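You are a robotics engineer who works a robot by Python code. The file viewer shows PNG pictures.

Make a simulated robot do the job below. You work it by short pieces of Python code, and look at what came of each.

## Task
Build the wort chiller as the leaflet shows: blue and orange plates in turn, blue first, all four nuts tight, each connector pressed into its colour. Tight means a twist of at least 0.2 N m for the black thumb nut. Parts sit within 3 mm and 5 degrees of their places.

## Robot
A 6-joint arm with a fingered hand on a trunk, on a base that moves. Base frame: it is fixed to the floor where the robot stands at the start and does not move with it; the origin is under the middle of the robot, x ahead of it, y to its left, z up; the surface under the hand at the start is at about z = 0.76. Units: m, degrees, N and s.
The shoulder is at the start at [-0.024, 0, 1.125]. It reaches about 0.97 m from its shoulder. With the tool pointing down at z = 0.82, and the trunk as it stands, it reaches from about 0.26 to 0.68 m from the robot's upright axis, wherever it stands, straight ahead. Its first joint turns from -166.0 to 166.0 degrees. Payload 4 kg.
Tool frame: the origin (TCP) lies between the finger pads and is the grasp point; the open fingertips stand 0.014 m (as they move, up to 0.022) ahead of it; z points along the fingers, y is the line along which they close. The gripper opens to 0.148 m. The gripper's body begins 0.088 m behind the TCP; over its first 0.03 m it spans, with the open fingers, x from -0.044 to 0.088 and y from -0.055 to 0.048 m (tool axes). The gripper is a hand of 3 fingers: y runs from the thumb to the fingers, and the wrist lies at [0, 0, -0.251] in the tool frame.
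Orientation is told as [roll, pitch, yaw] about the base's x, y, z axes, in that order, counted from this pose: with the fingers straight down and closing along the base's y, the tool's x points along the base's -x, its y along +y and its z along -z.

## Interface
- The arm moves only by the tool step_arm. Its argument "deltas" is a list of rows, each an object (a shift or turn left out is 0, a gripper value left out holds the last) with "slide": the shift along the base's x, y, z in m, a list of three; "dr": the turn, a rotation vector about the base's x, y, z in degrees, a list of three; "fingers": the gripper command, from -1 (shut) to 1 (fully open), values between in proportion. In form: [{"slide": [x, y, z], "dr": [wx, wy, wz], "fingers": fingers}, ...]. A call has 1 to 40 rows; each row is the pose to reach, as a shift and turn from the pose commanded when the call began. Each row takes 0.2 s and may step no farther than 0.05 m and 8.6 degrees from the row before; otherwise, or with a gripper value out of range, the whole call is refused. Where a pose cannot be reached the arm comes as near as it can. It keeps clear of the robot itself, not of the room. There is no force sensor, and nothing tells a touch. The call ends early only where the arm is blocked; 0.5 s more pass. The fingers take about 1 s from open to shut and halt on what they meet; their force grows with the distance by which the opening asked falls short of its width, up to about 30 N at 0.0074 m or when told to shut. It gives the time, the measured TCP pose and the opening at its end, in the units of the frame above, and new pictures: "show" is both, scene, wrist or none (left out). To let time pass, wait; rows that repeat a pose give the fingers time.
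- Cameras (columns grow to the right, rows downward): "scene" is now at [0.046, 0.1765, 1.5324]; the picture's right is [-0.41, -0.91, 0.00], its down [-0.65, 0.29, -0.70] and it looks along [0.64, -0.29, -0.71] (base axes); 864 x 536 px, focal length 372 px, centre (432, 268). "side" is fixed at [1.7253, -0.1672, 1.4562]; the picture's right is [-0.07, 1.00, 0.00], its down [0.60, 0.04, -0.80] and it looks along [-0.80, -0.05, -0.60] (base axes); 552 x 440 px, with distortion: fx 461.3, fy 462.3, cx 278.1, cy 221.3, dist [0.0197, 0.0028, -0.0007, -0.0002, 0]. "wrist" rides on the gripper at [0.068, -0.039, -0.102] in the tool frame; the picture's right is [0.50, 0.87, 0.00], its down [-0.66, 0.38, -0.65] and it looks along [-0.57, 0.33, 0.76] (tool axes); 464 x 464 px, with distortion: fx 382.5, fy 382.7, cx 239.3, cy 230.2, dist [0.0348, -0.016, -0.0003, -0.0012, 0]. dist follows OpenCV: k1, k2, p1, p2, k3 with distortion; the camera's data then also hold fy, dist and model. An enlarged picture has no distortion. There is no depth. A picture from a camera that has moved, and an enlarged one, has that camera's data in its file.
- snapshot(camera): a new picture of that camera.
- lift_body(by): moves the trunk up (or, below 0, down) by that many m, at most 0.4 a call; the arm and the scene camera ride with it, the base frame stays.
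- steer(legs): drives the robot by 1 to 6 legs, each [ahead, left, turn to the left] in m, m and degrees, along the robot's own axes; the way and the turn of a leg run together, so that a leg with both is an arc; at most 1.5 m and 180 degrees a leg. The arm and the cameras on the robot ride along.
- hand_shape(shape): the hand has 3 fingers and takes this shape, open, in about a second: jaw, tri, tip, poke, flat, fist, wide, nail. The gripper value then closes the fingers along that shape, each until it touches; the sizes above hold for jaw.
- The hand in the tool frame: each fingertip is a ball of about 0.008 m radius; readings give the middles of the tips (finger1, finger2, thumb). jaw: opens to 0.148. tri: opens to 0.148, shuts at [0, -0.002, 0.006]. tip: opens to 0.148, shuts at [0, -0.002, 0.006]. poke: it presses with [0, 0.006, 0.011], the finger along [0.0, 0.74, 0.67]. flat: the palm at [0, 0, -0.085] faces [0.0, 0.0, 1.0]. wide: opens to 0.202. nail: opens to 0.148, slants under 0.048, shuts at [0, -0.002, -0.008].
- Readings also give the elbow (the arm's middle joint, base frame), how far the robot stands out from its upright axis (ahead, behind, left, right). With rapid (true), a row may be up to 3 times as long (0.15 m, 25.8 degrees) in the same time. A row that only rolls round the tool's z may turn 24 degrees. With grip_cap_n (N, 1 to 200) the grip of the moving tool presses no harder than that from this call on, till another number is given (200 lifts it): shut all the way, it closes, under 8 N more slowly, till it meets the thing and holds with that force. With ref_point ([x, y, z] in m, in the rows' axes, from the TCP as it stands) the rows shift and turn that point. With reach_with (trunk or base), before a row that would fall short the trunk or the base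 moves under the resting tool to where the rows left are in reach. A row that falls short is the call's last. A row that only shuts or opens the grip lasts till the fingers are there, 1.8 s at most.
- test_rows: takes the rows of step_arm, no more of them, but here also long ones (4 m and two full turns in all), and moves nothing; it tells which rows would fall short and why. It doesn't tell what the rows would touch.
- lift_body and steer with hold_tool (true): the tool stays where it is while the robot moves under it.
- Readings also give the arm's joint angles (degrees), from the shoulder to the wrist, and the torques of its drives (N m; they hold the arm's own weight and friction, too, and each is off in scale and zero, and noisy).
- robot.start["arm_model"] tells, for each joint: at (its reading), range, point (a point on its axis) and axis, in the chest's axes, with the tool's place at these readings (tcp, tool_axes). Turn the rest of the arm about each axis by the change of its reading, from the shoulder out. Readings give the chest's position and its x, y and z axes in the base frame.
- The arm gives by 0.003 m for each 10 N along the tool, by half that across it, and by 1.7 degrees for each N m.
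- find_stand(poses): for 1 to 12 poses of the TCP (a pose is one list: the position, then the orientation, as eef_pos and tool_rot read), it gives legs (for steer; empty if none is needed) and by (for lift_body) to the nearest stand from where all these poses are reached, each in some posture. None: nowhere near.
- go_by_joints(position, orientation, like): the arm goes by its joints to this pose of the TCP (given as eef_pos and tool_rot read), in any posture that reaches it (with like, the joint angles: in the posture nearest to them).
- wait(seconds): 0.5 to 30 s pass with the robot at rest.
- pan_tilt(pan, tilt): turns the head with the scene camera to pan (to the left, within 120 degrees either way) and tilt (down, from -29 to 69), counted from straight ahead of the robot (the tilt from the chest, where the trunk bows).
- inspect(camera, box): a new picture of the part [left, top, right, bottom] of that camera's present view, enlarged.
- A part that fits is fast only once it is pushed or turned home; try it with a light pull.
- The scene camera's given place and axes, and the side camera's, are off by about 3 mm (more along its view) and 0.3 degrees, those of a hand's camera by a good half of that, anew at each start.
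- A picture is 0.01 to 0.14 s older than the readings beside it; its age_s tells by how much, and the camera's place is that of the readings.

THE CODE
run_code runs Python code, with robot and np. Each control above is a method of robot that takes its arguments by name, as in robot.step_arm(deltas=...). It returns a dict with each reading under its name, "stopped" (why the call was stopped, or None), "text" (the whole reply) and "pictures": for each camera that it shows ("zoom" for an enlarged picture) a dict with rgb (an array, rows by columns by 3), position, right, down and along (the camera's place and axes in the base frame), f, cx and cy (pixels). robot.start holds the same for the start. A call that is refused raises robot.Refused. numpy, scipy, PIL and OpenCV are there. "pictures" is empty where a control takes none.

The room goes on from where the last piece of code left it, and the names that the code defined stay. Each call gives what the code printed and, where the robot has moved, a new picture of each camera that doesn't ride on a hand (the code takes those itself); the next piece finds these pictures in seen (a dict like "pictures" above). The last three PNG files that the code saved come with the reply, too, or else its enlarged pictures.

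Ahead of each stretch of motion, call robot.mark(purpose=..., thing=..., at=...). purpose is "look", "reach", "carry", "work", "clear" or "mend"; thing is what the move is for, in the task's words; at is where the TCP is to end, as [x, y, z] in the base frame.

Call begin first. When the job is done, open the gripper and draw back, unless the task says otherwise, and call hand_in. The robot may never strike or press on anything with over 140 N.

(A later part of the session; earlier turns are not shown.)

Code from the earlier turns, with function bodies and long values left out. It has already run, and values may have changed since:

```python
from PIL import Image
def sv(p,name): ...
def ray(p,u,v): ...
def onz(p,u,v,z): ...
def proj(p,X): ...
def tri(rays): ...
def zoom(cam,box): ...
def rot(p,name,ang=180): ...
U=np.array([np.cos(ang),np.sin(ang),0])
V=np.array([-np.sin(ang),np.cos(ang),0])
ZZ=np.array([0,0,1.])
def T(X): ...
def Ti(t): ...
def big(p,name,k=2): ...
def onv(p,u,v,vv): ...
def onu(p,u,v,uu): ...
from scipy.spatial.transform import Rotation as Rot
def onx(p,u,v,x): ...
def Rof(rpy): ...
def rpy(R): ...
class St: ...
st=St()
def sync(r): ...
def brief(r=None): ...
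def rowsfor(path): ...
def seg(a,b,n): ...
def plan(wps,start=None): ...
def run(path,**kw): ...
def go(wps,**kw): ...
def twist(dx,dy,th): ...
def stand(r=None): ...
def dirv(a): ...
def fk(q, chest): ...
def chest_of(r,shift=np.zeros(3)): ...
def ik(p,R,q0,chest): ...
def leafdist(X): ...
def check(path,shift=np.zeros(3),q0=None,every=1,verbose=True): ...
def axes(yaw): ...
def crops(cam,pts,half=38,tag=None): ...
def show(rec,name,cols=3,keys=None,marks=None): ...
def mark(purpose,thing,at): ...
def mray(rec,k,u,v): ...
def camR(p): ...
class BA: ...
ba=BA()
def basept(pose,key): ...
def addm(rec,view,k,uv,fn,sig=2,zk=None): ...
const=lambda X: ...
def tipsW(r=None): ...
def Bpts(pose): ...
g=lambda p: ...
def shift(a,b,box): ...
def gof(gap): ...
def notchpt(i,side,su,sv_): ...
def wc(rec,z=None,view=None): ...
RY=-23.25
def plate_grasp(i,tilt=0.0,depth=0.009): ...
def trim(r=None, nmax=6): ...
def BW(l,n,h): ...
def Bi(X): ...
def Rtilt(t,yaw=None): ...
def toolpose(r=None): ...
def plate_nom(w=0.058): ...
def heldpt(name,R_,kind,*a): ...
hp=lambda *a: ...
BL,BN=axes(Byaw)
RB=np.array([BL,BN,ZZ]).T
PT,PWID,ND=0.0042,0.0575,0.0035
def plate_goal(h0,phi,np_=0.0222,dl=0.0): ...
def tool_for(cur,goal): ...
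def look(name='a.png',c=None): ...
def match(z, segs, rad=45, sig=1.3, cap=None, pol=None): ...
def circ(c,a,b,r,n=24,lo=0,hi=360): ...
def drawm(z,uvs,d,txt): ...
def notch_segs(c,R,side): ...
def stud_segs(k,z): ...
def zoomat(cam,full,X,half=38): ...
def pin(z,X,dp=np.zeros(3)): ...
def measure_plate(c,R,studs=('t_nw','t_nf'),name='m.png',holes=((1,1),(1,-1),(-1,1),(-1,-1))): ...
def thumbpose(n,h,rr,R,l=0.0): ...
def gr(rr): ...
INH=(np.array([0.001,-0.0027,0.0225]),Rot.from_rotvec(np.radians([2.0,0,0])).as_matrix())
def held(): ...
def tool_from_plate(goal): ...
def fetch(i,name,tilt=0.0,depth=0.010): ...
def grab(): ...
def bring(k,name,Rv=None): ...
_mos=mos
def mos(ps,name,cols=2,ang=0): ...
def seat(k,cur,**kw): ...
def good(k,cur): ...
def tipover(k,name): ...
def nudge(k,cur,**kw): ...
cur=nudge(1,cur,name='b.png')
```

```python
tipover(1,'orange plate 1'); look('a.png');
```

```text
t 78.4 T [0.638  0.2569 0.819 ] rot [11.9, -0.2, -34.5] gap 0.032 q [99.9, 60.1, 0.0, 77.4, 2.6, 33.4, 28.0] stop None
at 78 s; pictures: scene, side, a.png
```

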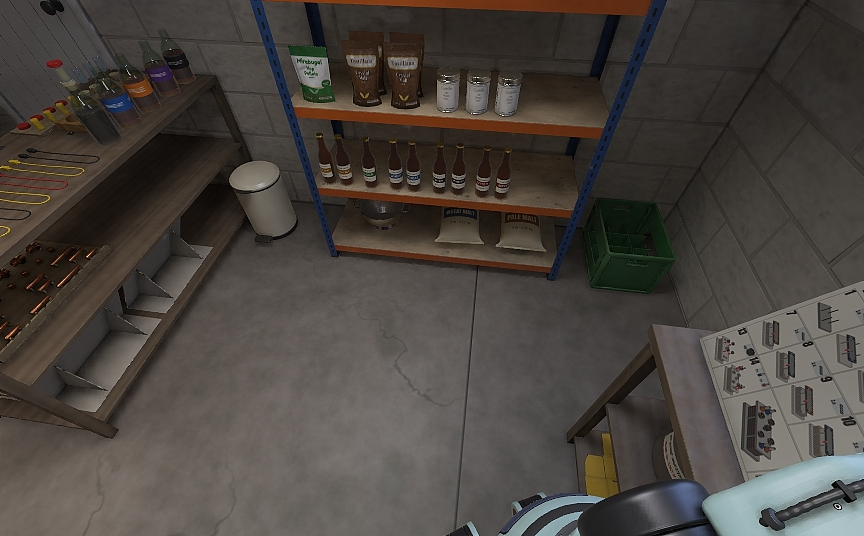

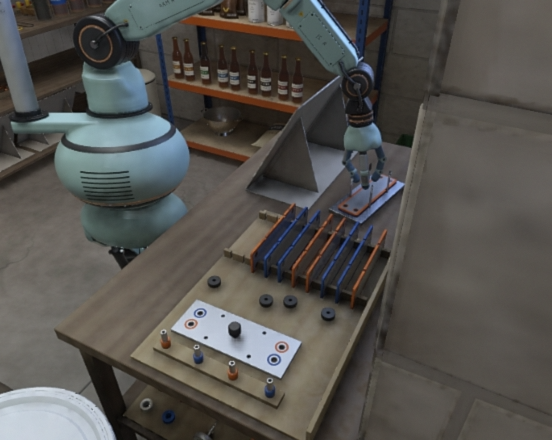

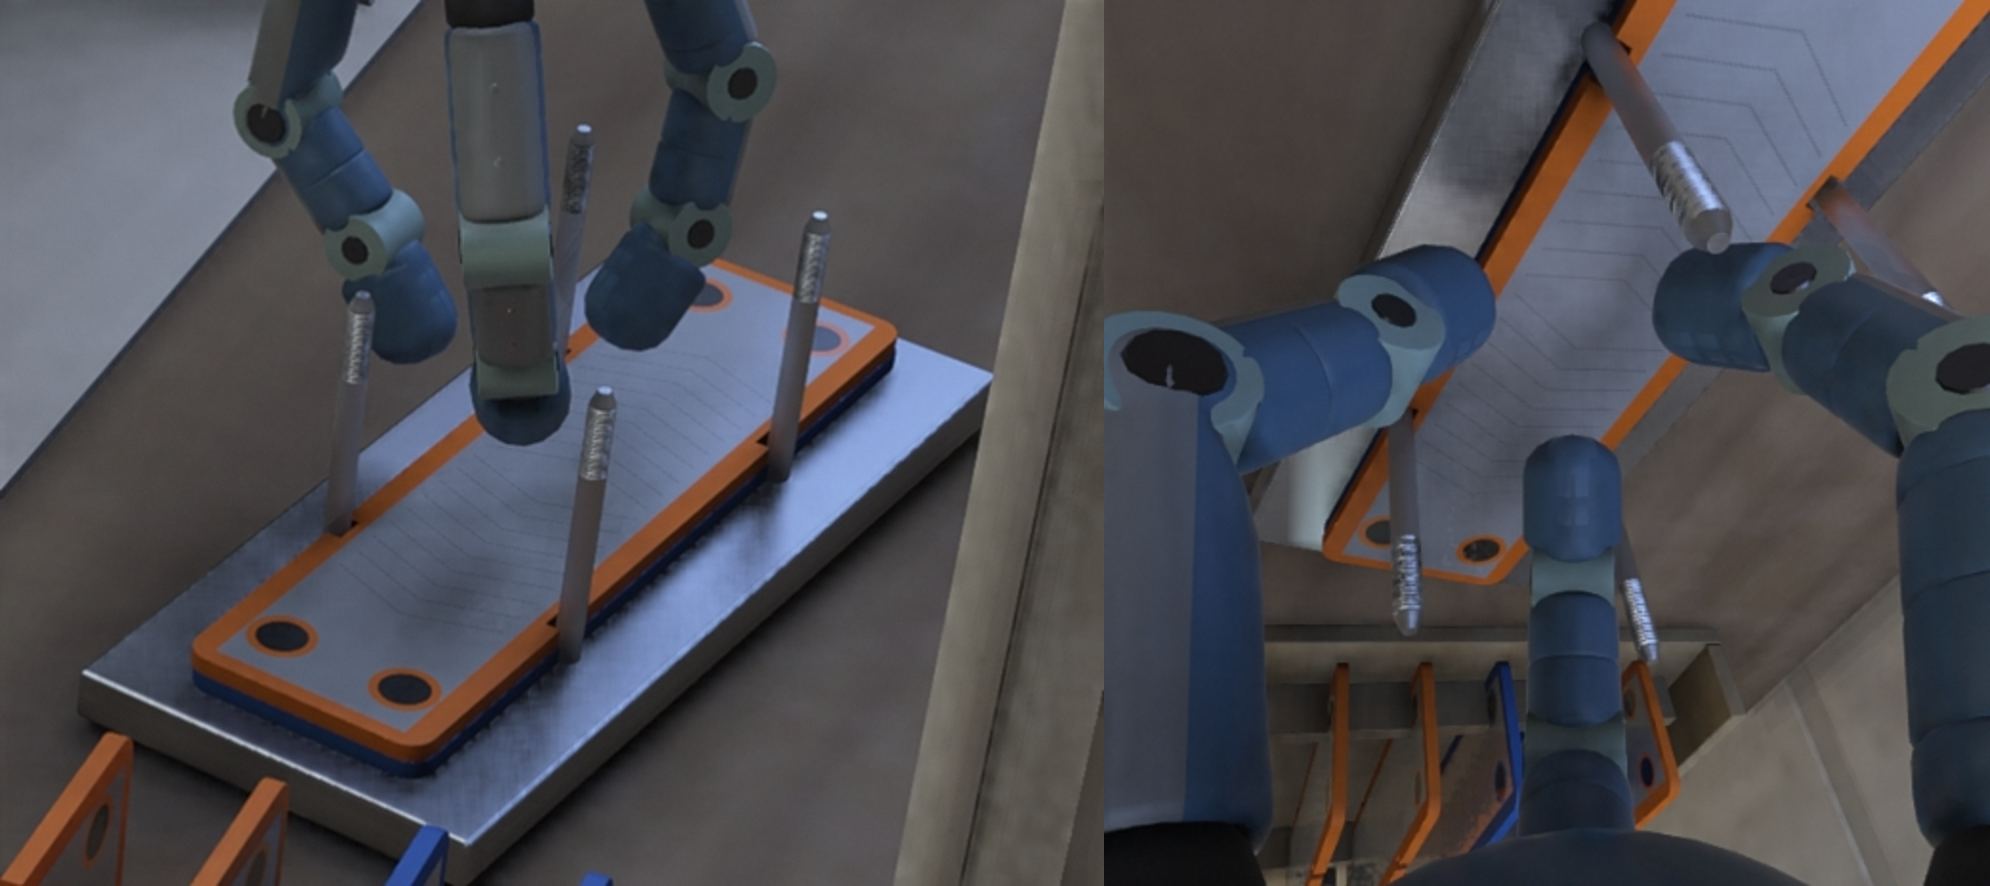

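```python
def fetch(i,name,tilt=0.0,depth=0.012,gap=0.020,dv=0.0):
    Gp,Rp=plate_grasp(i,tilt,depth); Gp=Gp+V*dv; v=T(Gp)[1]
    mark('reach',name,Gp)
    up=st.p.copy(); up[2]=max(0.868,up[2]+0.03)
    return plan([(up+BN*0.004,None,None,0.035),(Ti((0.75,0.27,0.885)),Rtilt(5+tilt/2,-31),gof(gap),0.045),(Ti((0.87,min(v,0.3)*0.5+0.14,0.882)),Rp,None,0.045),(Gp+[0,0,0.045],None,None,0.045),(Gp+[0,0,0.02],None,None,0.025)]),Gp
def rack_offset(i):
    # where the plate's top edge really is, seen from the wrist
    b=ba.par[f'P{i}']; L_,N_=axes(RY); c=Ti((b[0],b[1],ba.par['pz'][0]-PWID/2)); R=np.array([L_,N_,ZZ]).T
    Wf=robot.snapshot(camera='wrist')['pictures']['wrist']; out=[]
    for side in (-1,1):
        sg,X=notch_segs(c,R,side); z=zoomat('wrist',Wf,X)
        if z is None: continue
        d,sc,uvs=match(z,sg,rad=60); Y=onz(z,*(pin(z,X)+d),X[2]); out.append((T(Y-X)[:2]*1e3,round(sc,1)))
    return out
def bring(k,name):
    h0=k*PT; pg,Rg=tool_from_plate(plate_goal(h0+0.009,14.0,np_=0.016))
    mark('carry',name,pg+BN*0.006-ZZ*0.009)
    p1=st.p.copy(); v=T(p1)[1]
    wps=[(p1+[0,0,0.03],None,None,0.01),(p1+[0,0,0.08],None,None,0.03)]
    if v<0.2: wps.append((Ti((0.90,0.22,0.912)),None,None,0.045))
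    wps+=[(Ti((0.79,0.27,0.912)),Rtilt(6,-29),None,0.045),(np.r_[pg[:2],0.908]+BL*0.012,Rg,None,0.045),(pg+ZZ*0.02+BL*0.003,None,None,0.025),(pg,None,None,0.01)]
    r=go(wps); brief(); print('err',RB.T@(np.array(r['eef_pos'])-st.p)*1e3,r['fingertips']); return r
INH=(np.array([0.001,-0.002,0.0225]),INH[1])
path,Gp=fetch(3,'blue plate 2',gap=0.014,dv=0.0005)
r=run(path); brief(); print(T(st.p),'err',T(trim()[0])*1e3); print(rack_offset(3))
```

```text
t 81.0 T [0.9302 0.1809 0.8398] rot [-0.1, 0.1, -23.2] gap 0.0144 q [129.9, 56.2, 0.0, 88.6, 9.1, 40.5, -19.0] stop None
[0.9302 0.1795 0.8389] err [-0.0773  1.4243  0.9046]
[(array([ 0.0042, -0.6197]), np.float64(5.3)), (array([ 0.3052, -0.5691]), np.float64(4.1))]
at 81 s; pictures: scene, side, 305_zoom.png, 306_zoom.png
```

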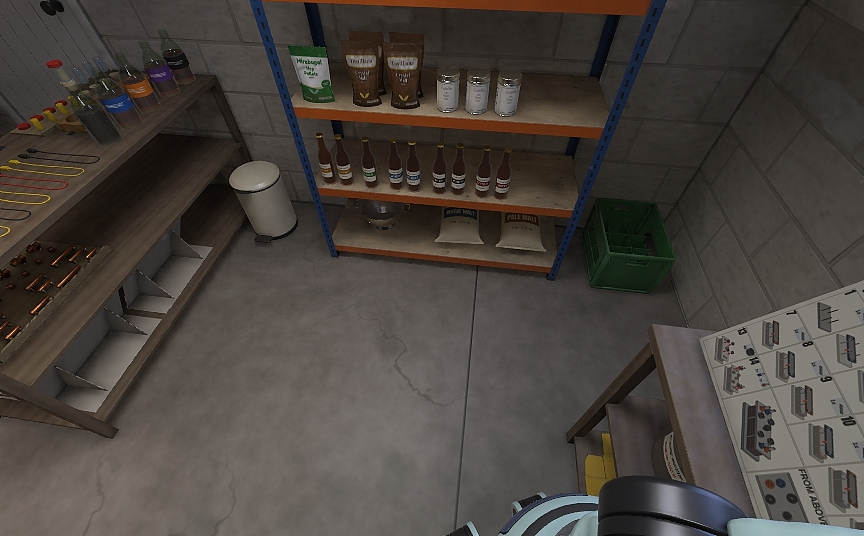

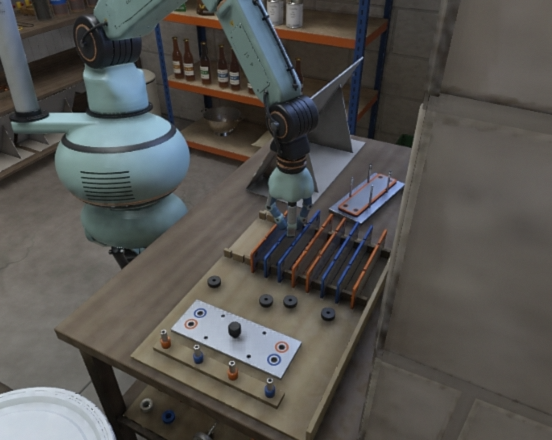

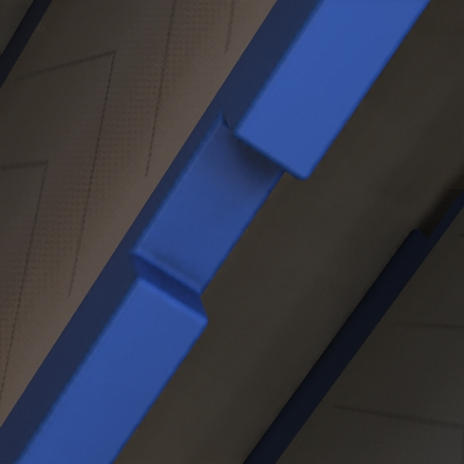

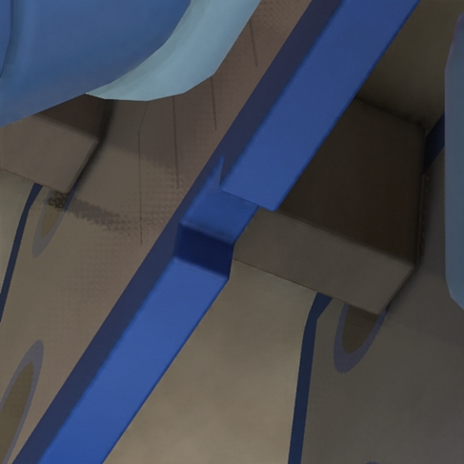

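```python
def descend(i,Gp):
    off=rack_offset(i); o=np.mean([x[0] for x in off],axis=0)*1e-3
    assert np.abs(o).max()<0.004,off
    e=Gp+U*o[0]+V*o[1]-np.array(st.r['eef_pos']); e[2]=0; ecmd=Gp-st.p; ecmd[2]=0
    tgt=st.p+0.75*e+0.25*ecmd; tgt[2]=Gp[2]
    r=go([(tgt+[0,0,0.012],None,None,1),(tgt,None,None,2)]); brief(); return r
descend(3,Gp)
sa=crops('side',{'h':Gp},half=36); wa=robot.snapshot(camera='wrist')['pictures']['wrist']
grab()
sb=crops('side',{'h':Gp},half=36); wb=robot.snapshot(camera='wrist')['pictures']['wrist']
mos([wa,wb,sa['z']['h'],sb['z']['h']],'a.png')
```

```text
t 81.9 T [0.9316 0.1795 0.8199] rot [-0.1, 0.1, -23.2] gap 0.0144 q [129.7, 58.3, 0.0, 88.6, 9.5, 38.5, -19.3] stop None
t 82.8 T [0.9315 0.1794 0.8201] rot [-0.1, 0.1, -23.2] gap 0.0039 q [129.7, 58.2, 0.0, 88.6, 9.5, 38.5, -19.3] stop None
[[0.0057, 0.0045, 0.0071], [-0.0092, 0.0062, 0.0063], [-0.0002, -0.0126, 0.0073]]
at 83 s; pictures: scene, side, a.png
```

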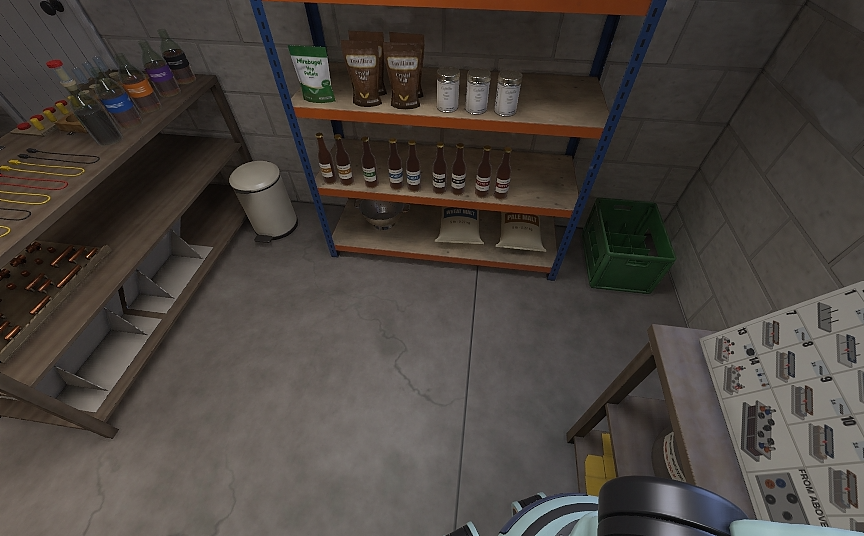

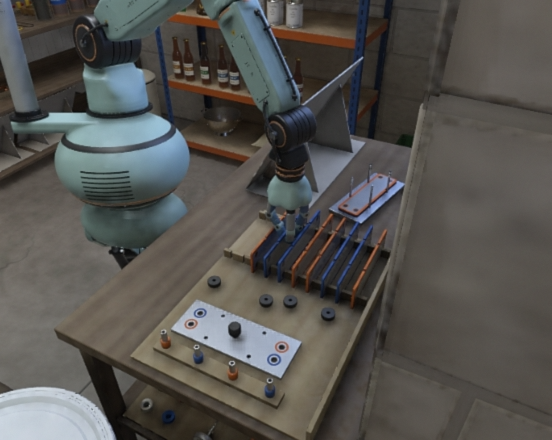

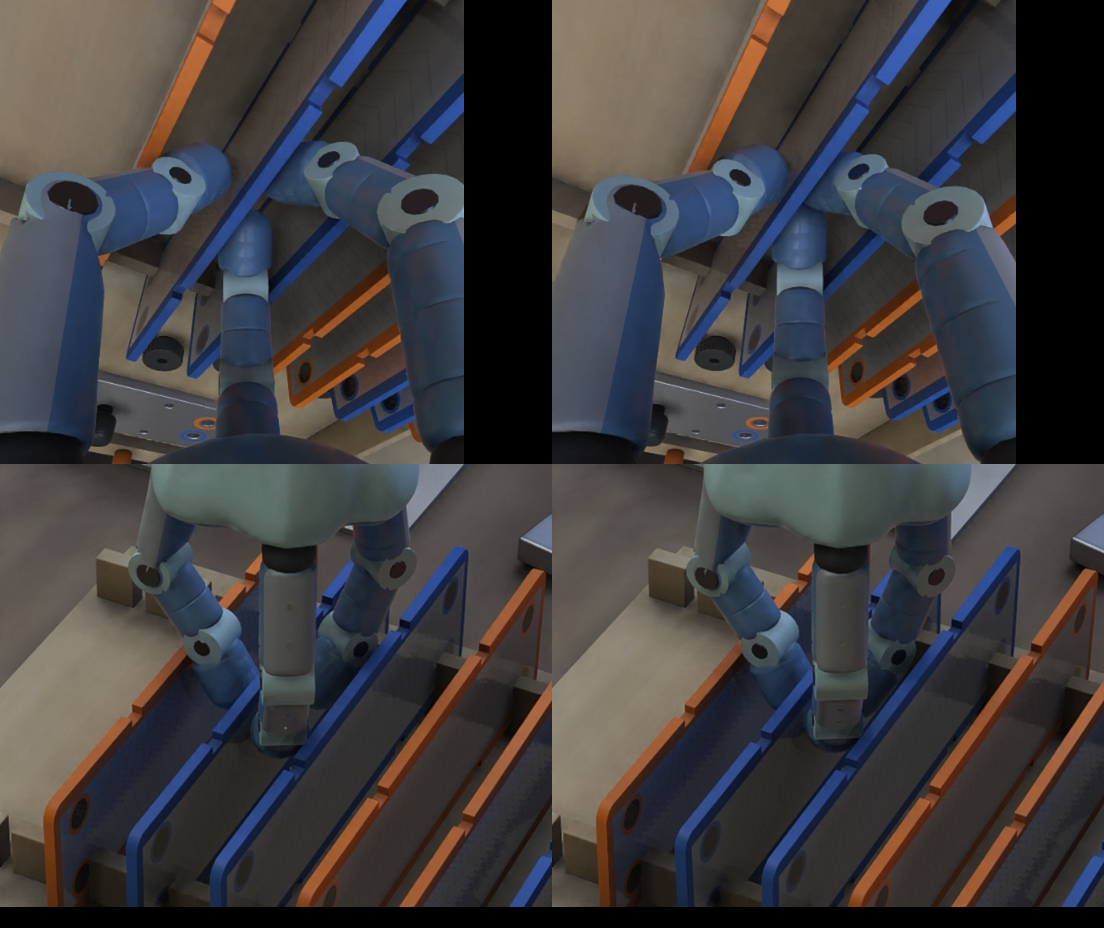

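```python
bring(2,'blue plate 2')
cur=measure_plate(*held(),name='b.png'); print('in tool',st.R.T@(cur[0]-st.p),'cmd',Bi(st.p),'read',Bi(st.r['eef_pos']))
```

```text
t 86.8 T [0.6457 0.2811 0.8417] rot [12.0, -0.1, -35.6] gap 0.0052 q [101.3, 60.8, 0.0, 71.5, 2.3, 38.8, 28.0] stop None
err [ 0.31   -0.0509 -0.6975] [[0.0048, 0.0043, 0.0048], [-0.0059, 0.005, 0.0041], [0.0001, -0.0105, 0.006]]
foot mm [ 0.592  15.1968 18.1303] centre l 0.51 angles [14.5499 -0.1218 -0.287 ] view [-1.1558 -0.269   0.1595] res {'n-1': 0.5, 'n1': 0.9, 't_nw': 1.3, 't_nf': 0.9, 'h11': 0.4, 'h1-1': 0.9, 'h-11': 0.4, 'h-1-1': 0.2}
in tool [ 0.0005 -0.0029  0.0216] cmd [0.001  0.0084 0.0682] read [0.0013 0.0083 0.0675]
at 87 s; pictures: scene, side, b.png
```

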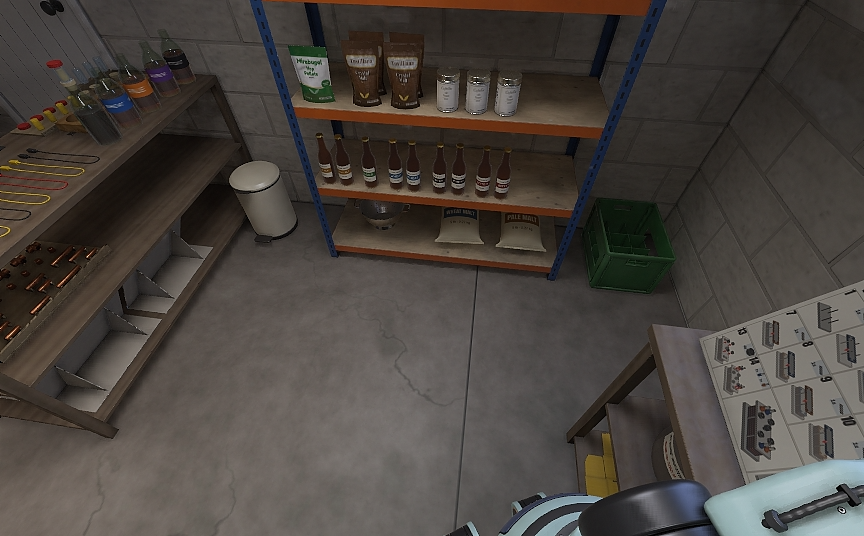

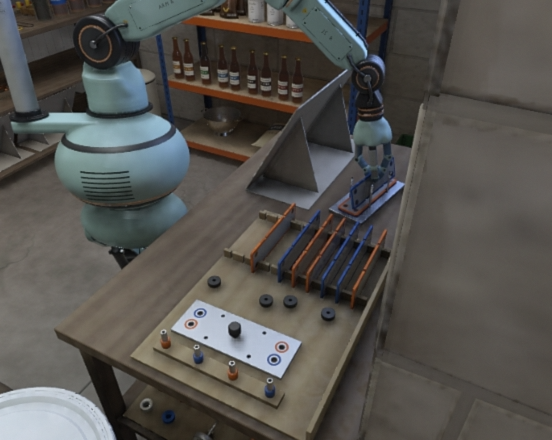

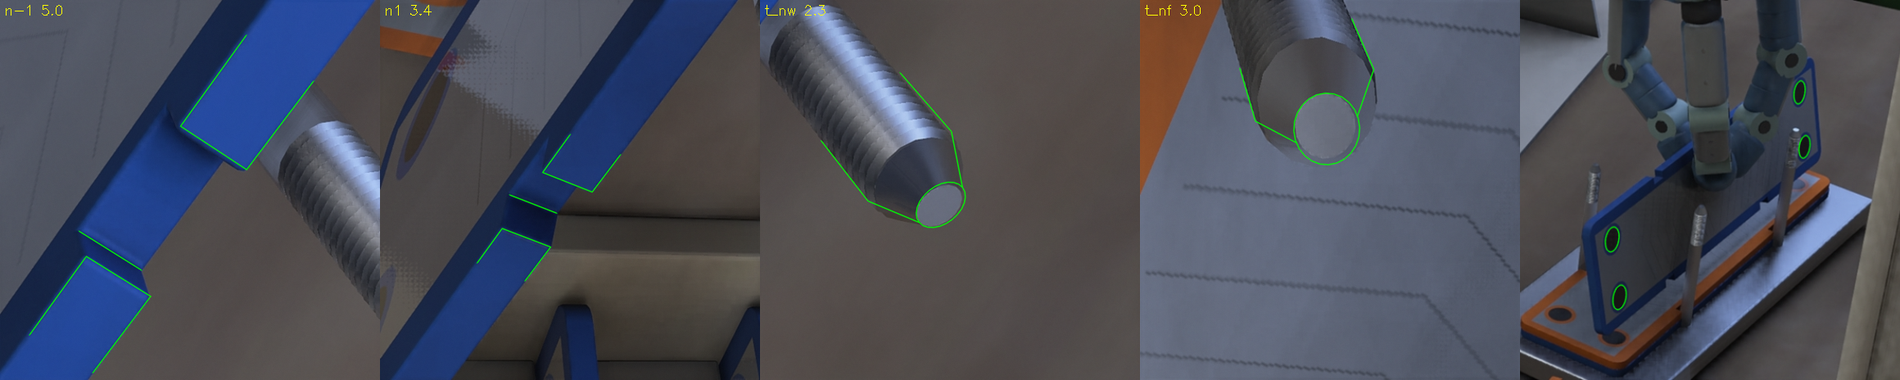

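```python
def hk(k): return 0.0006+0.0043*k
def seat(k,cur,**kw):
    phi=Rot.from_matrix(RB.T@cur[1]).as_euler('xyz',degrees=True)[0]
    goal=plate_goal(hk(k),phi,np_=0.0224)
    pg,Rg=tool_for(cur,goal)
    r=go([(pg+ZZ*0.003-BN*0.001,Rg,None,1),(pg,None,None,1)]); brief()
    return measure_plate(*goal,**kw)
def good(k,cur):
    f=Bi(cur[0]+cur[1]@np.array([0,-PT/2,-PWID/2])); e=Rot.from_matrix(RB.T@cur[1]).as_euler('xyz',degrees=True)
    return abs(Bi(cur[0])[0])<0.0016 and 0.0203<f[1]<0.0245 and abs(f[2]-hk(k))<0.0018 and abs(e[2])<1.3 and abs(e[1])<0.8
def look(name='a.png'):
    w=robot.snapshot(camera='wrist')['pictures']['wrist']; s=zoom('side',[322,153,414,226])
    M=Image.new('RGB',(800+642,642)); M.paste(Image.fromarray(s['rgb']).resize((800,642),Image.BICUBIC),(0,0)); M.paste(Image.fromarray(w['rgb']).resize((642,642),Image.BICUBIC),(800,0)); M.save(name)
cur=seat(2,cur,name='b.png')
if good(2,cur): tipover(2,'blue plate 2')
look('a.png')
```

```text
t 87.5 T [0.6457 0.2884 0.8354] rot [12.0, -0.1, -35.6] gap 0.0052 q [101.5, 62.5, 0.0, 69.2, 2.3, 39.3, 27.9] stop None
foot mm [-0.5179 22.26   10.9788] centre l -0.58 angles [14.7202 -0.0829 -0.2642] view [ 0.1167 -0.3792  0.3305] res {'n-1': 0.4, 'n1': 0.6, 't_nw': 0.6, 't_nf': 0.5, 'h11': 0.2, 'h1-1': 0.8, 'h-11': 0.6, 'h-1-1': 0.2}
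t 89.8 T [0.6407 0.2568 0.8226] rot [12.1, -0.1, -35.6] gap 0.0339 q [99.8, 59.5, 0.0, 78.0, 2.2, 33.4, 29.5] stop None
at 90 s; pictures: scene, side, b.png, a.png
```

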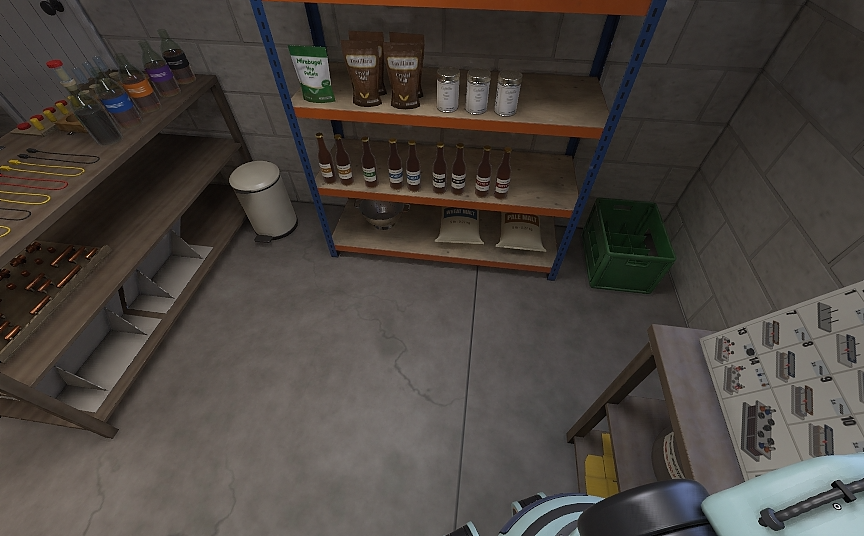

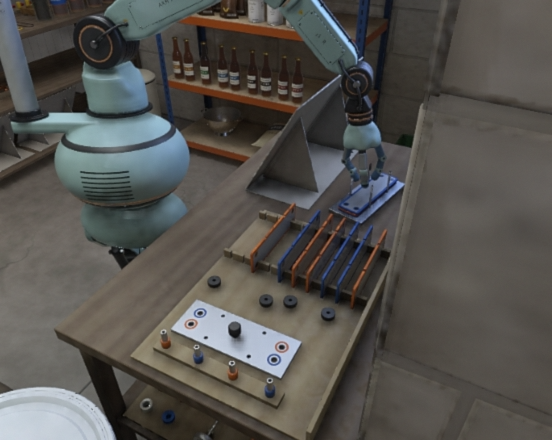

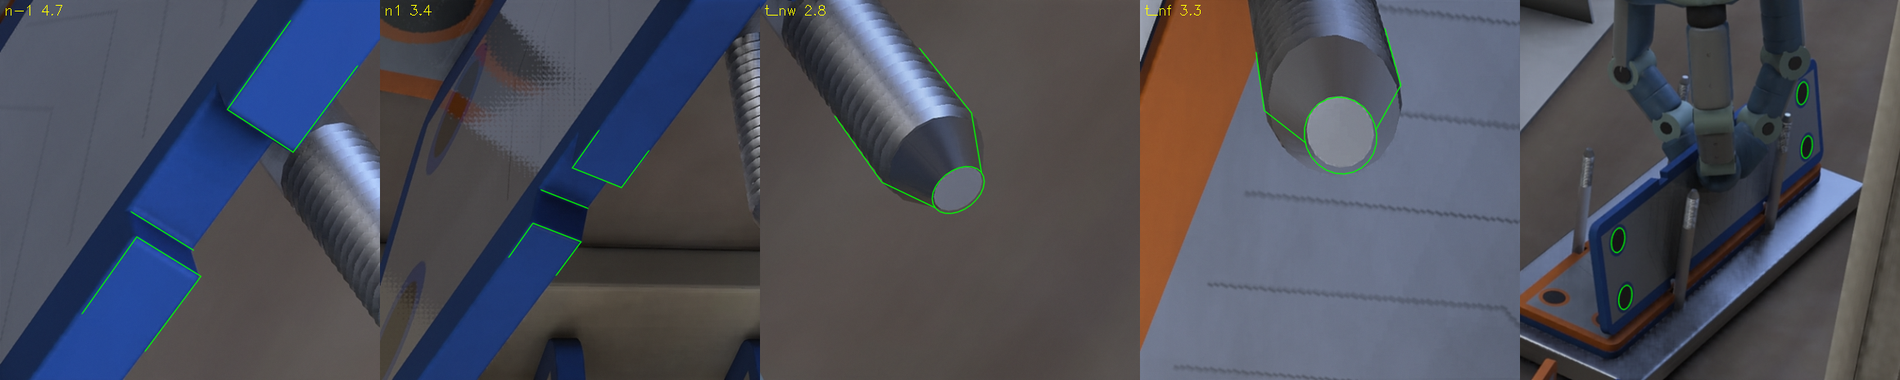

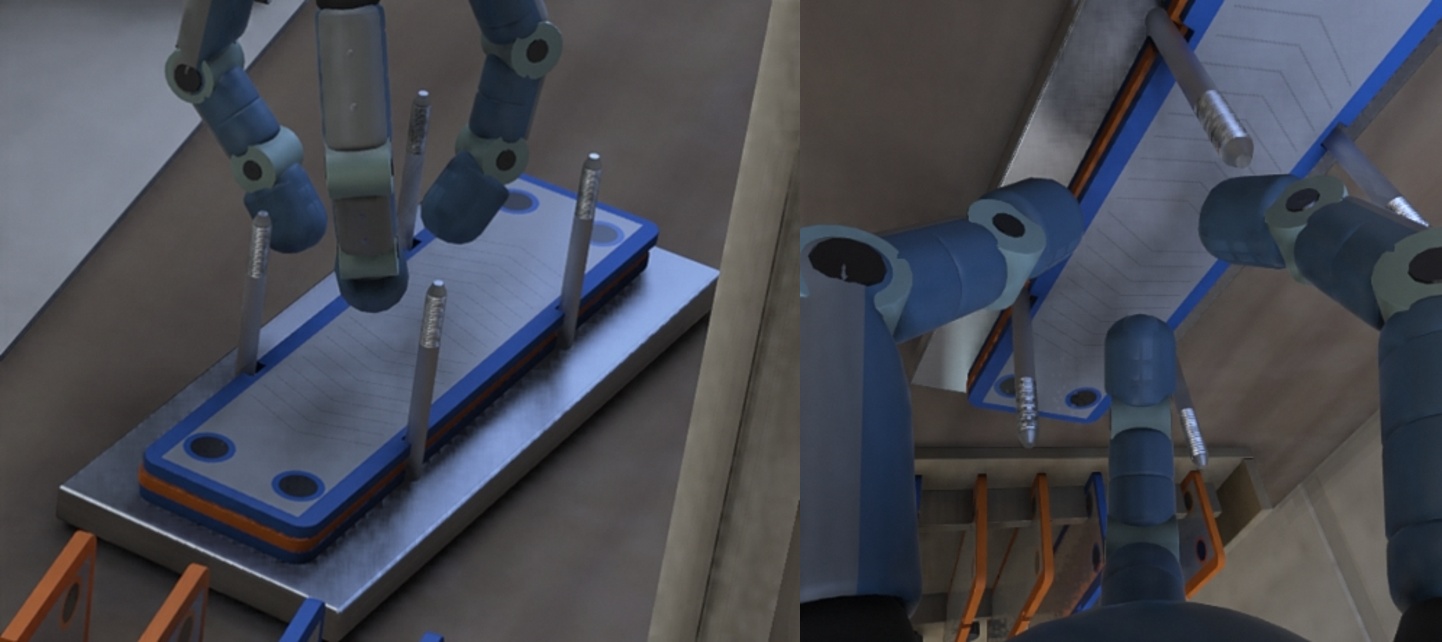

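```python
import os
def top_check(k):
    Df=robot.snapshot(camera='side')['pictures']['side']; z=zoomat('side',Df,BW(0,0,0.03),half=36); out=[]
    for sx,sn in ((1,1),(1,-1),(-1,1)):
        X=BW(sx*0.0881,sn*0.015,0.0043*(k+1)); d,sc,_=match(z,[circ(X,BL,BN,0.0058)],rad=14,sig=0.8)
        o,dd=ray(z,*(pin(z,X)+d)); Y=o+dd*((X-o)@BL)/(dd@BL); out.append(np.round((Bi(Y)-[0,sn*0.015,0])[1:]*1e3,1))
    print('top holes (n,h) mm',out)
def cycle(k,i,name,tilt=0.0,gap=0.018,dv=0.0,studs=('t_nw','t_nf')):
    path,Gp=fetch(i,name,tilt=tilt,gap=gap,dv=dv)
    r=run(path); print('err',T(trim()[0])*1e3)
    if r['stopped']: return
    descend(i,Gp); r=grab()
    if not 0.0005<r['finger_gap']<0.008: print('bad grip'); return
    return finish(k,name,studs)
def finish(k,name,studs=('t_nw','t_nf')):
    global cur
    r=bring(k,name)
    if r['stopped']: return
    cur=measure_plate(*held(),name='m.jpg',studs=studs); it=st.R.T@(cur[0]-st.p); print('in tool',it)
    if np.abs(it-INH[0]).max()>0.005: print('odd hold'); look(); Image.open('m.jpg').save('b.png'); return
    cur=seat(k,cur,name='m.jpg',studs=studs)
    if good(k,cur): tipover(k,name); top_check(k)
    else: print('not good'); Image.open('m.jpg').save('b.png')
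    look()
top_check(2)
cycle(3,2,'orange plate 2')
```

```text
top holes (n,h) mm [array([ 0.8, 13.9]), array([ 0.8, 14. ]), array([ 4.1, 21.5])]
err [0.2109 0.5749 0.7046]
t 93.7 T [0.9297 0.1474 0.8191] rot [0.0, 0.1, -22.9] gap 0.0183 q [130.3, 54.9, 0.0, 96.5, 10.4, 33.9, -21.2] stop None
t 94.8 T [0.9297 0.1475 0.8189] rot [0.0, 0.1, -22.9] gap 0.0051 q [130.3, 54.9, 0.0, 96.5, 10.4, 33.9, -21.2] stop None
[[0.0057, 0.0054, 0.0056], [-0.0068, 0.0054, 0.0048], [0.0, -0.0122, 0.007]]
t 98.8 T [0.6445 0.2822 0.8456] rot [12.0, 0.0, -35.6] gap 0.0051 q [101.3, 60.4, 0.0, 71.3, 2.3, 39.3, 28.2] stop None
err [-1.0742  0.6797 -0.9975] [[0.0047, 0.0042, 0.0045], [-0.0058, 0.0042, 0.0048], [-0.0004, -0.0109, 0.0049]]
foot mm [-1.3827 15.0246 22.1302] centre l -0.92 angles [14.2689  0.9023  0.1509] view [ 0.2905  0.2557 -0.4725] res {'n-1': 0.4, 'n1': 0.5, 't_nw': 0.3, 't_nf': 0.2, 'h11': 0.2, 'h1-1': 0.7, 'h-11': 0.4, 'h-1-1': 0.3}
in tool [ 0.0019 -0.003   0.0218]
t 99.5 T [0.647  0.2879 0.8394] rot [11.9, -0.9, -35.7] gap 0.0051 q [101.3, 62.5, 0.0, 68.4, 1.1, 40.8, 28.9] stop None
foot mm [ 0.3071 22.1821 14.0798] centre l 0.3 angles [14.327  -0.0551  0.1743] view [-0.5181 -0.0555 -0.599 ] res {'n-1': 0.4, 'n1': 0.7, 't_nw': 0.6, 't_nf': 0.5, 'h11': 0.4, 'h1-1': 0.8, 'h-11': 0.6, 'h-1-1': 0.2}
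t 101.7 T [0.6416 0.2559 0.8286] rot [12.0, -1.0, -35.6] gap 0.0324 q [99.7, 59.2, 0.0, 77.6, 0.8, 34.7, 30.6] stop None
top holes (n,h) mm [array([-1. , 17.6]), array([-1. , 17.6]), array([ 4.2, 25.2])]
at 102 s; pictures: scene, side, a.png
```

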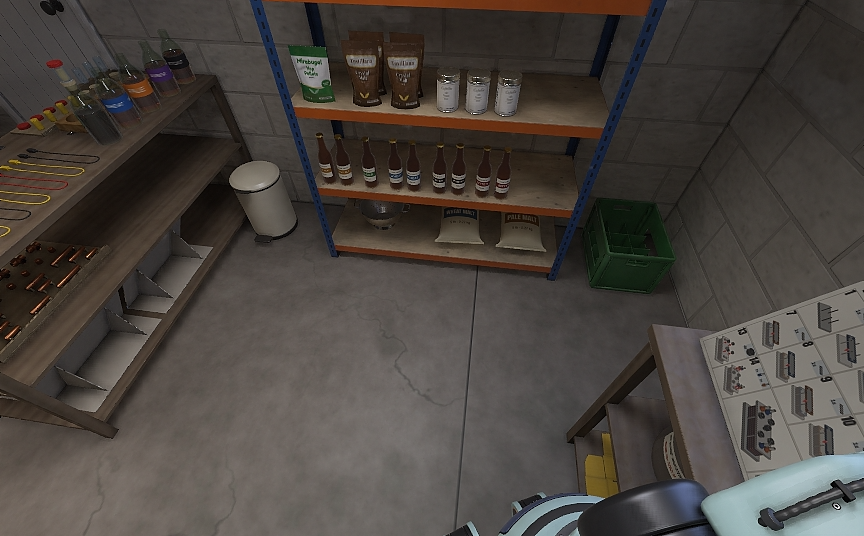

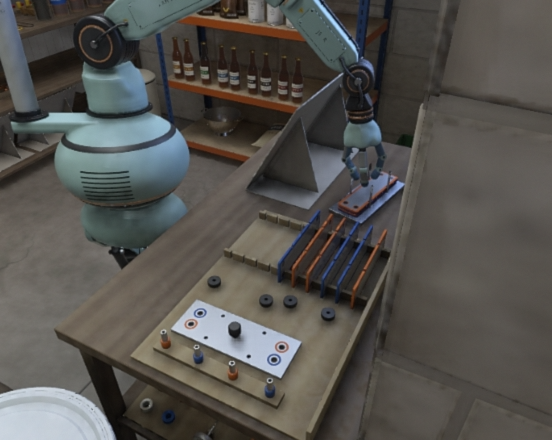

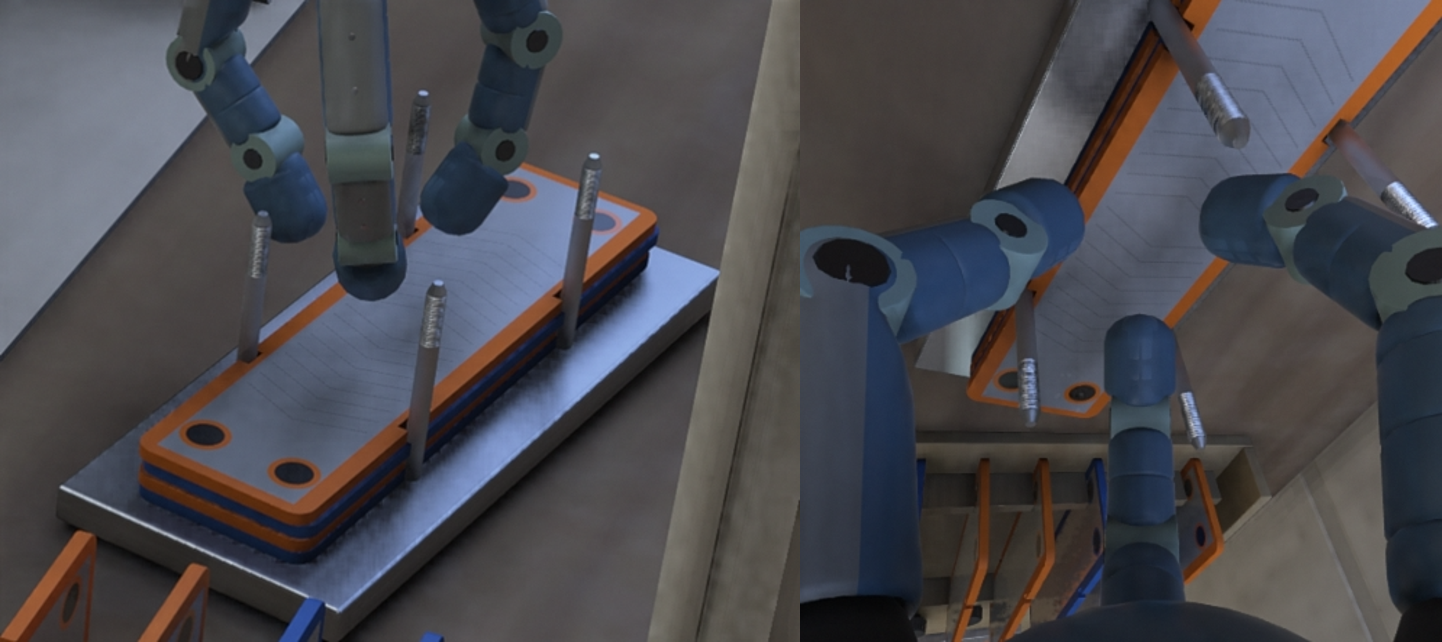

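```python
cycle(4,4,'blue plate 3')
```

```text
err [ 1.7491 -0.583   1.2046]
t 105.4 T [0.9281 0.2121 0.8197] rot [-0.2, 0.0, -23.2] gap 0.0191 q [128.9, 61.8, 0.0, 80.1, 8.7, 43.4, -17.3] stop None
t 106.5 T [0.9278 0.2121 0.8195] rot [-0.3, 0.0, -23.2] gap 0.0047 q [128.8, 61.8, 0.0, 80.1, 8.7, 43.4, -17.3] stop None
[[0.0057, 0.005, 0.0062], [-0.0067, 0.0048, 0.0048], [-0.0001, -0.0113, 0.0057]]
t 110.4 T [0.6452 0.2818 0.8514] rot [12.0, -0.2, -35.8] gap 0.0039 q [101.4, 59.9, 0.0, 71.5, 2.1, 39.7, 28.4] stop None
err [-0.3184  0.483   0.6025] [[0.0051, 0.0036, 0.005], [-0.0061, 0.0047, 0.005], [-0.0001, -0.0107, 0.0056]]
foot mm [ 1.7211 15.2381 26.5139] centre l 1.91 angles [14.08    0.3549  0.1034] view [-0.3678  0.039  -0.3371] res {'n-1': 0.6, 'n1': 1.1, 't_nw': 1.2, 't_nf': 0.8, 'h11': 0.7, 'h1-1': 1.0, 'h-11': 0.3, 'h-1-1': 0.4}
in tool [-0.0009 -0.0026  0.0216]
t 111.1 T [0.6441 0.289  0.8447] rot [12.0, -0.2, -35.8] gap 0.0039 q [101.5, 61.8, 0.0, 69.1, 2.1, 40.3, 28.3] stop None
foot mm [ 0.3692 22.3801 18.593 ] centre l 0.4 angles [14.4235  0.0211  0.1883] view [-0.2368  0.2455  0.2043] res {'n-1': 0.3, 'n1': 0.7, 't_nw': 0.4, 't_nf': 0.6, 'h11': 0.9, 'h1-1': 0.6, 'h-11': 1.0, 'h-1-1': 0.3}
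t 113.3 T [0.6384 0.2555 0.8312] rot [12.1, -0.1, -35.8] gap 0.0346 q [99.8, 58.7, 0.0, 78.0, 1.9, 34.3, 30.0] stop None
top holes (n,h) mm [array([ 0.2, 22.1]), array([-0. , 21.8]), array([ 4. , 16.4])]
at 113 s; pictures: scene, side, a.png
```

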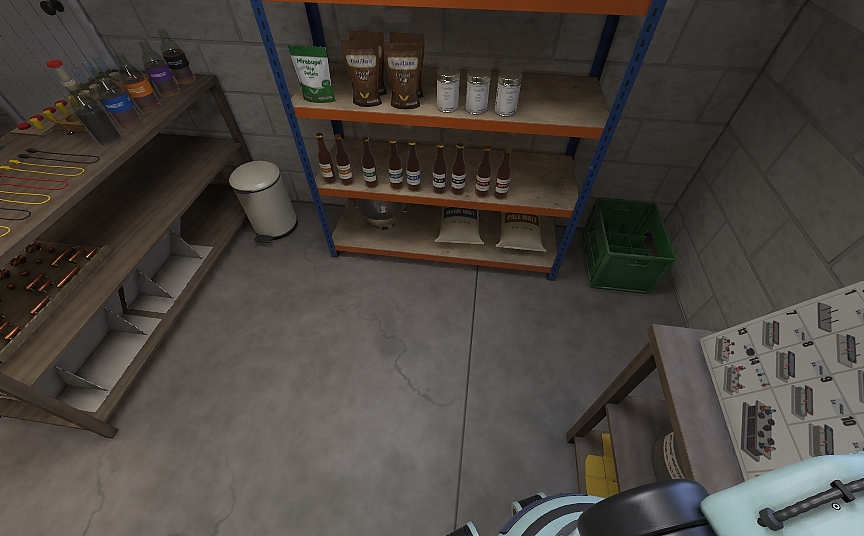

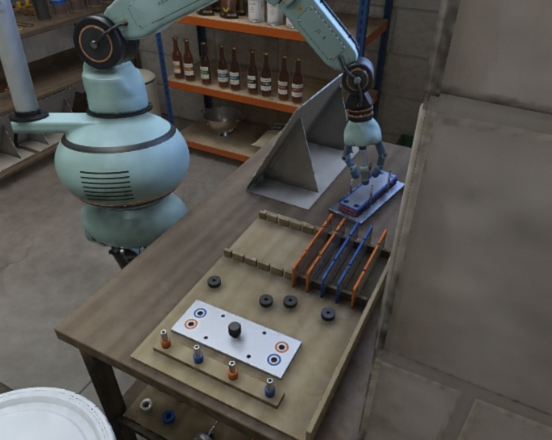

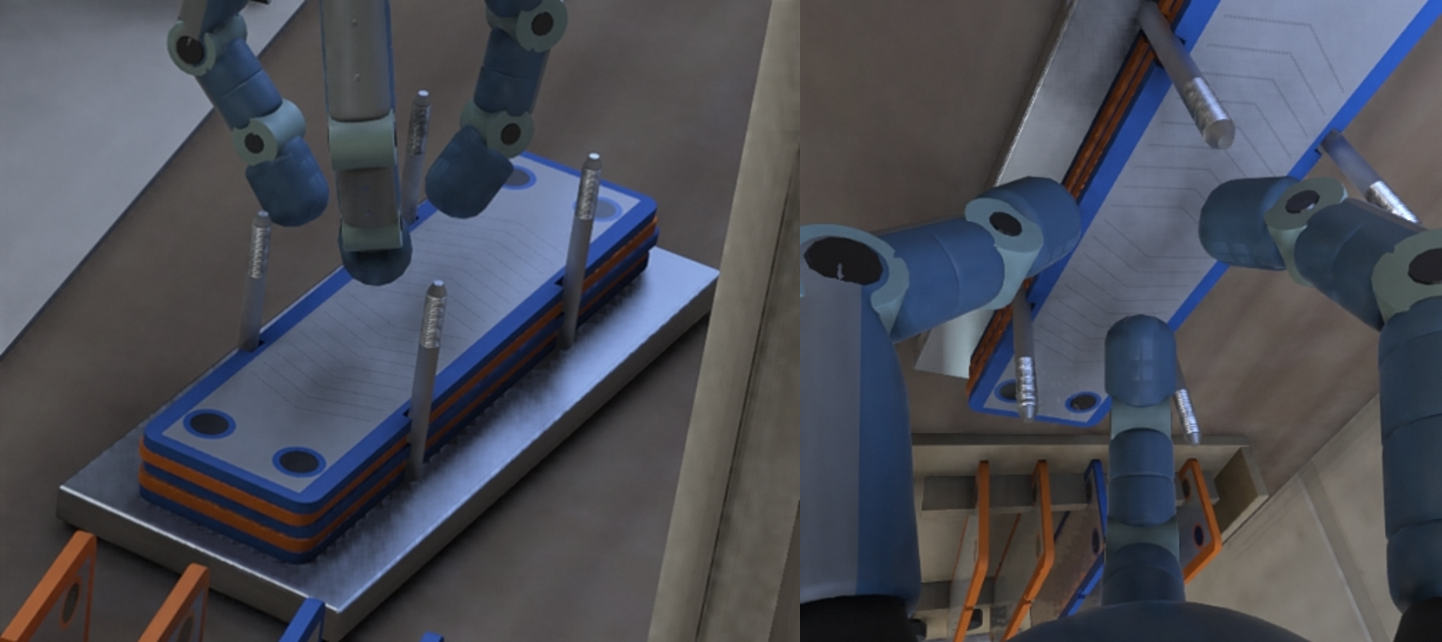

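```python
cycle(5,5,'orange plate 3')
```

```text
err [-0.5536  2.2332  1.5046]
t 116.9 T [0.9306 0.2407 0.8196] rot [0.0, 0.1, -23.2] gap 0.0185 q [128.6, 65.5, 0.0, 71.6, 8.2, 47.8, -16.2] stop None
t 118.0 T [0.931  0.2413 0.8195] rot [0.1, 0.1, -23.2] gap 0.0044 q [128.6, 65.5, 0.0, 71.6, 8.2, 47.8, -16.2] stop None
[[0.0077, 0.0059, 0.0078], [-0.0078, 0.0058, 0.0058], [-0.0001, -0.0127, 0.0063]]
t 121.9 T [0.6465 0.2814 0.8542] rot [11.8, 0.0, -35.3] gap 0.0033 q [101.6, 59.5, 0.0, 71.8, 2.6, 39.8, 27.4] stop None
err [ 1.0187  0.3336 -0.7975] [[0.0064, 0.005, 0.0049], [-0.0048, 0.0049, 0.0052], [-0.0001, -0.0098, 0.0053]]
foot mm [ 0.4414 15.2824 29.9725] centre l 0.8 angles [13.8098  0.5545  0.962 ] view [-0.4377  0.4945 -1.0655] res {'n-1': 0.3, 'n1': 0.5, 't_nw': 0.2, 'h11': 0.4, 'h1-1': 0.6, 'h-11': 0.6, 'h-1-1': 0.4}
in tool [ 0.0002 -0.0026  0.0224]
t 122.7 T [0.6462 0.2884 0.8481] rot [12.1, -0.5, -36.3] gap 0.0033 q [101.5, 61.3, 0.0, 69.3, 1.5, 40.7, 29.3] stop None
foot mm [-0.0381 23.0741 23.1011] centre l -0.05 angles [14.9282 -0.0087 -0.031 ] view [-0.0627 -0.5806 -0.1158] res {'n-1': 0.4, 'n1': 0.3, 't_nw': 0.3, 'h11': 0.2, 'h1-1': 0.5, 'h-11': 0.8, 'h-1-1': 0.2}
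t 124.9 T [0.6387 0.2553 0.836 ] rot [12.2, -0.4, -36.3] gap 0.0351 q [99.8, 58.2, 0.0, 78.1, 1.2, 34.8, 31.1] stop None
top holes (n,h) mm [array([ 0.4, 26.8]), array([ 0.3, 26.8]), array([-2.4, 32.1])]
at 125 s; pictures: scene, side, a.png
```

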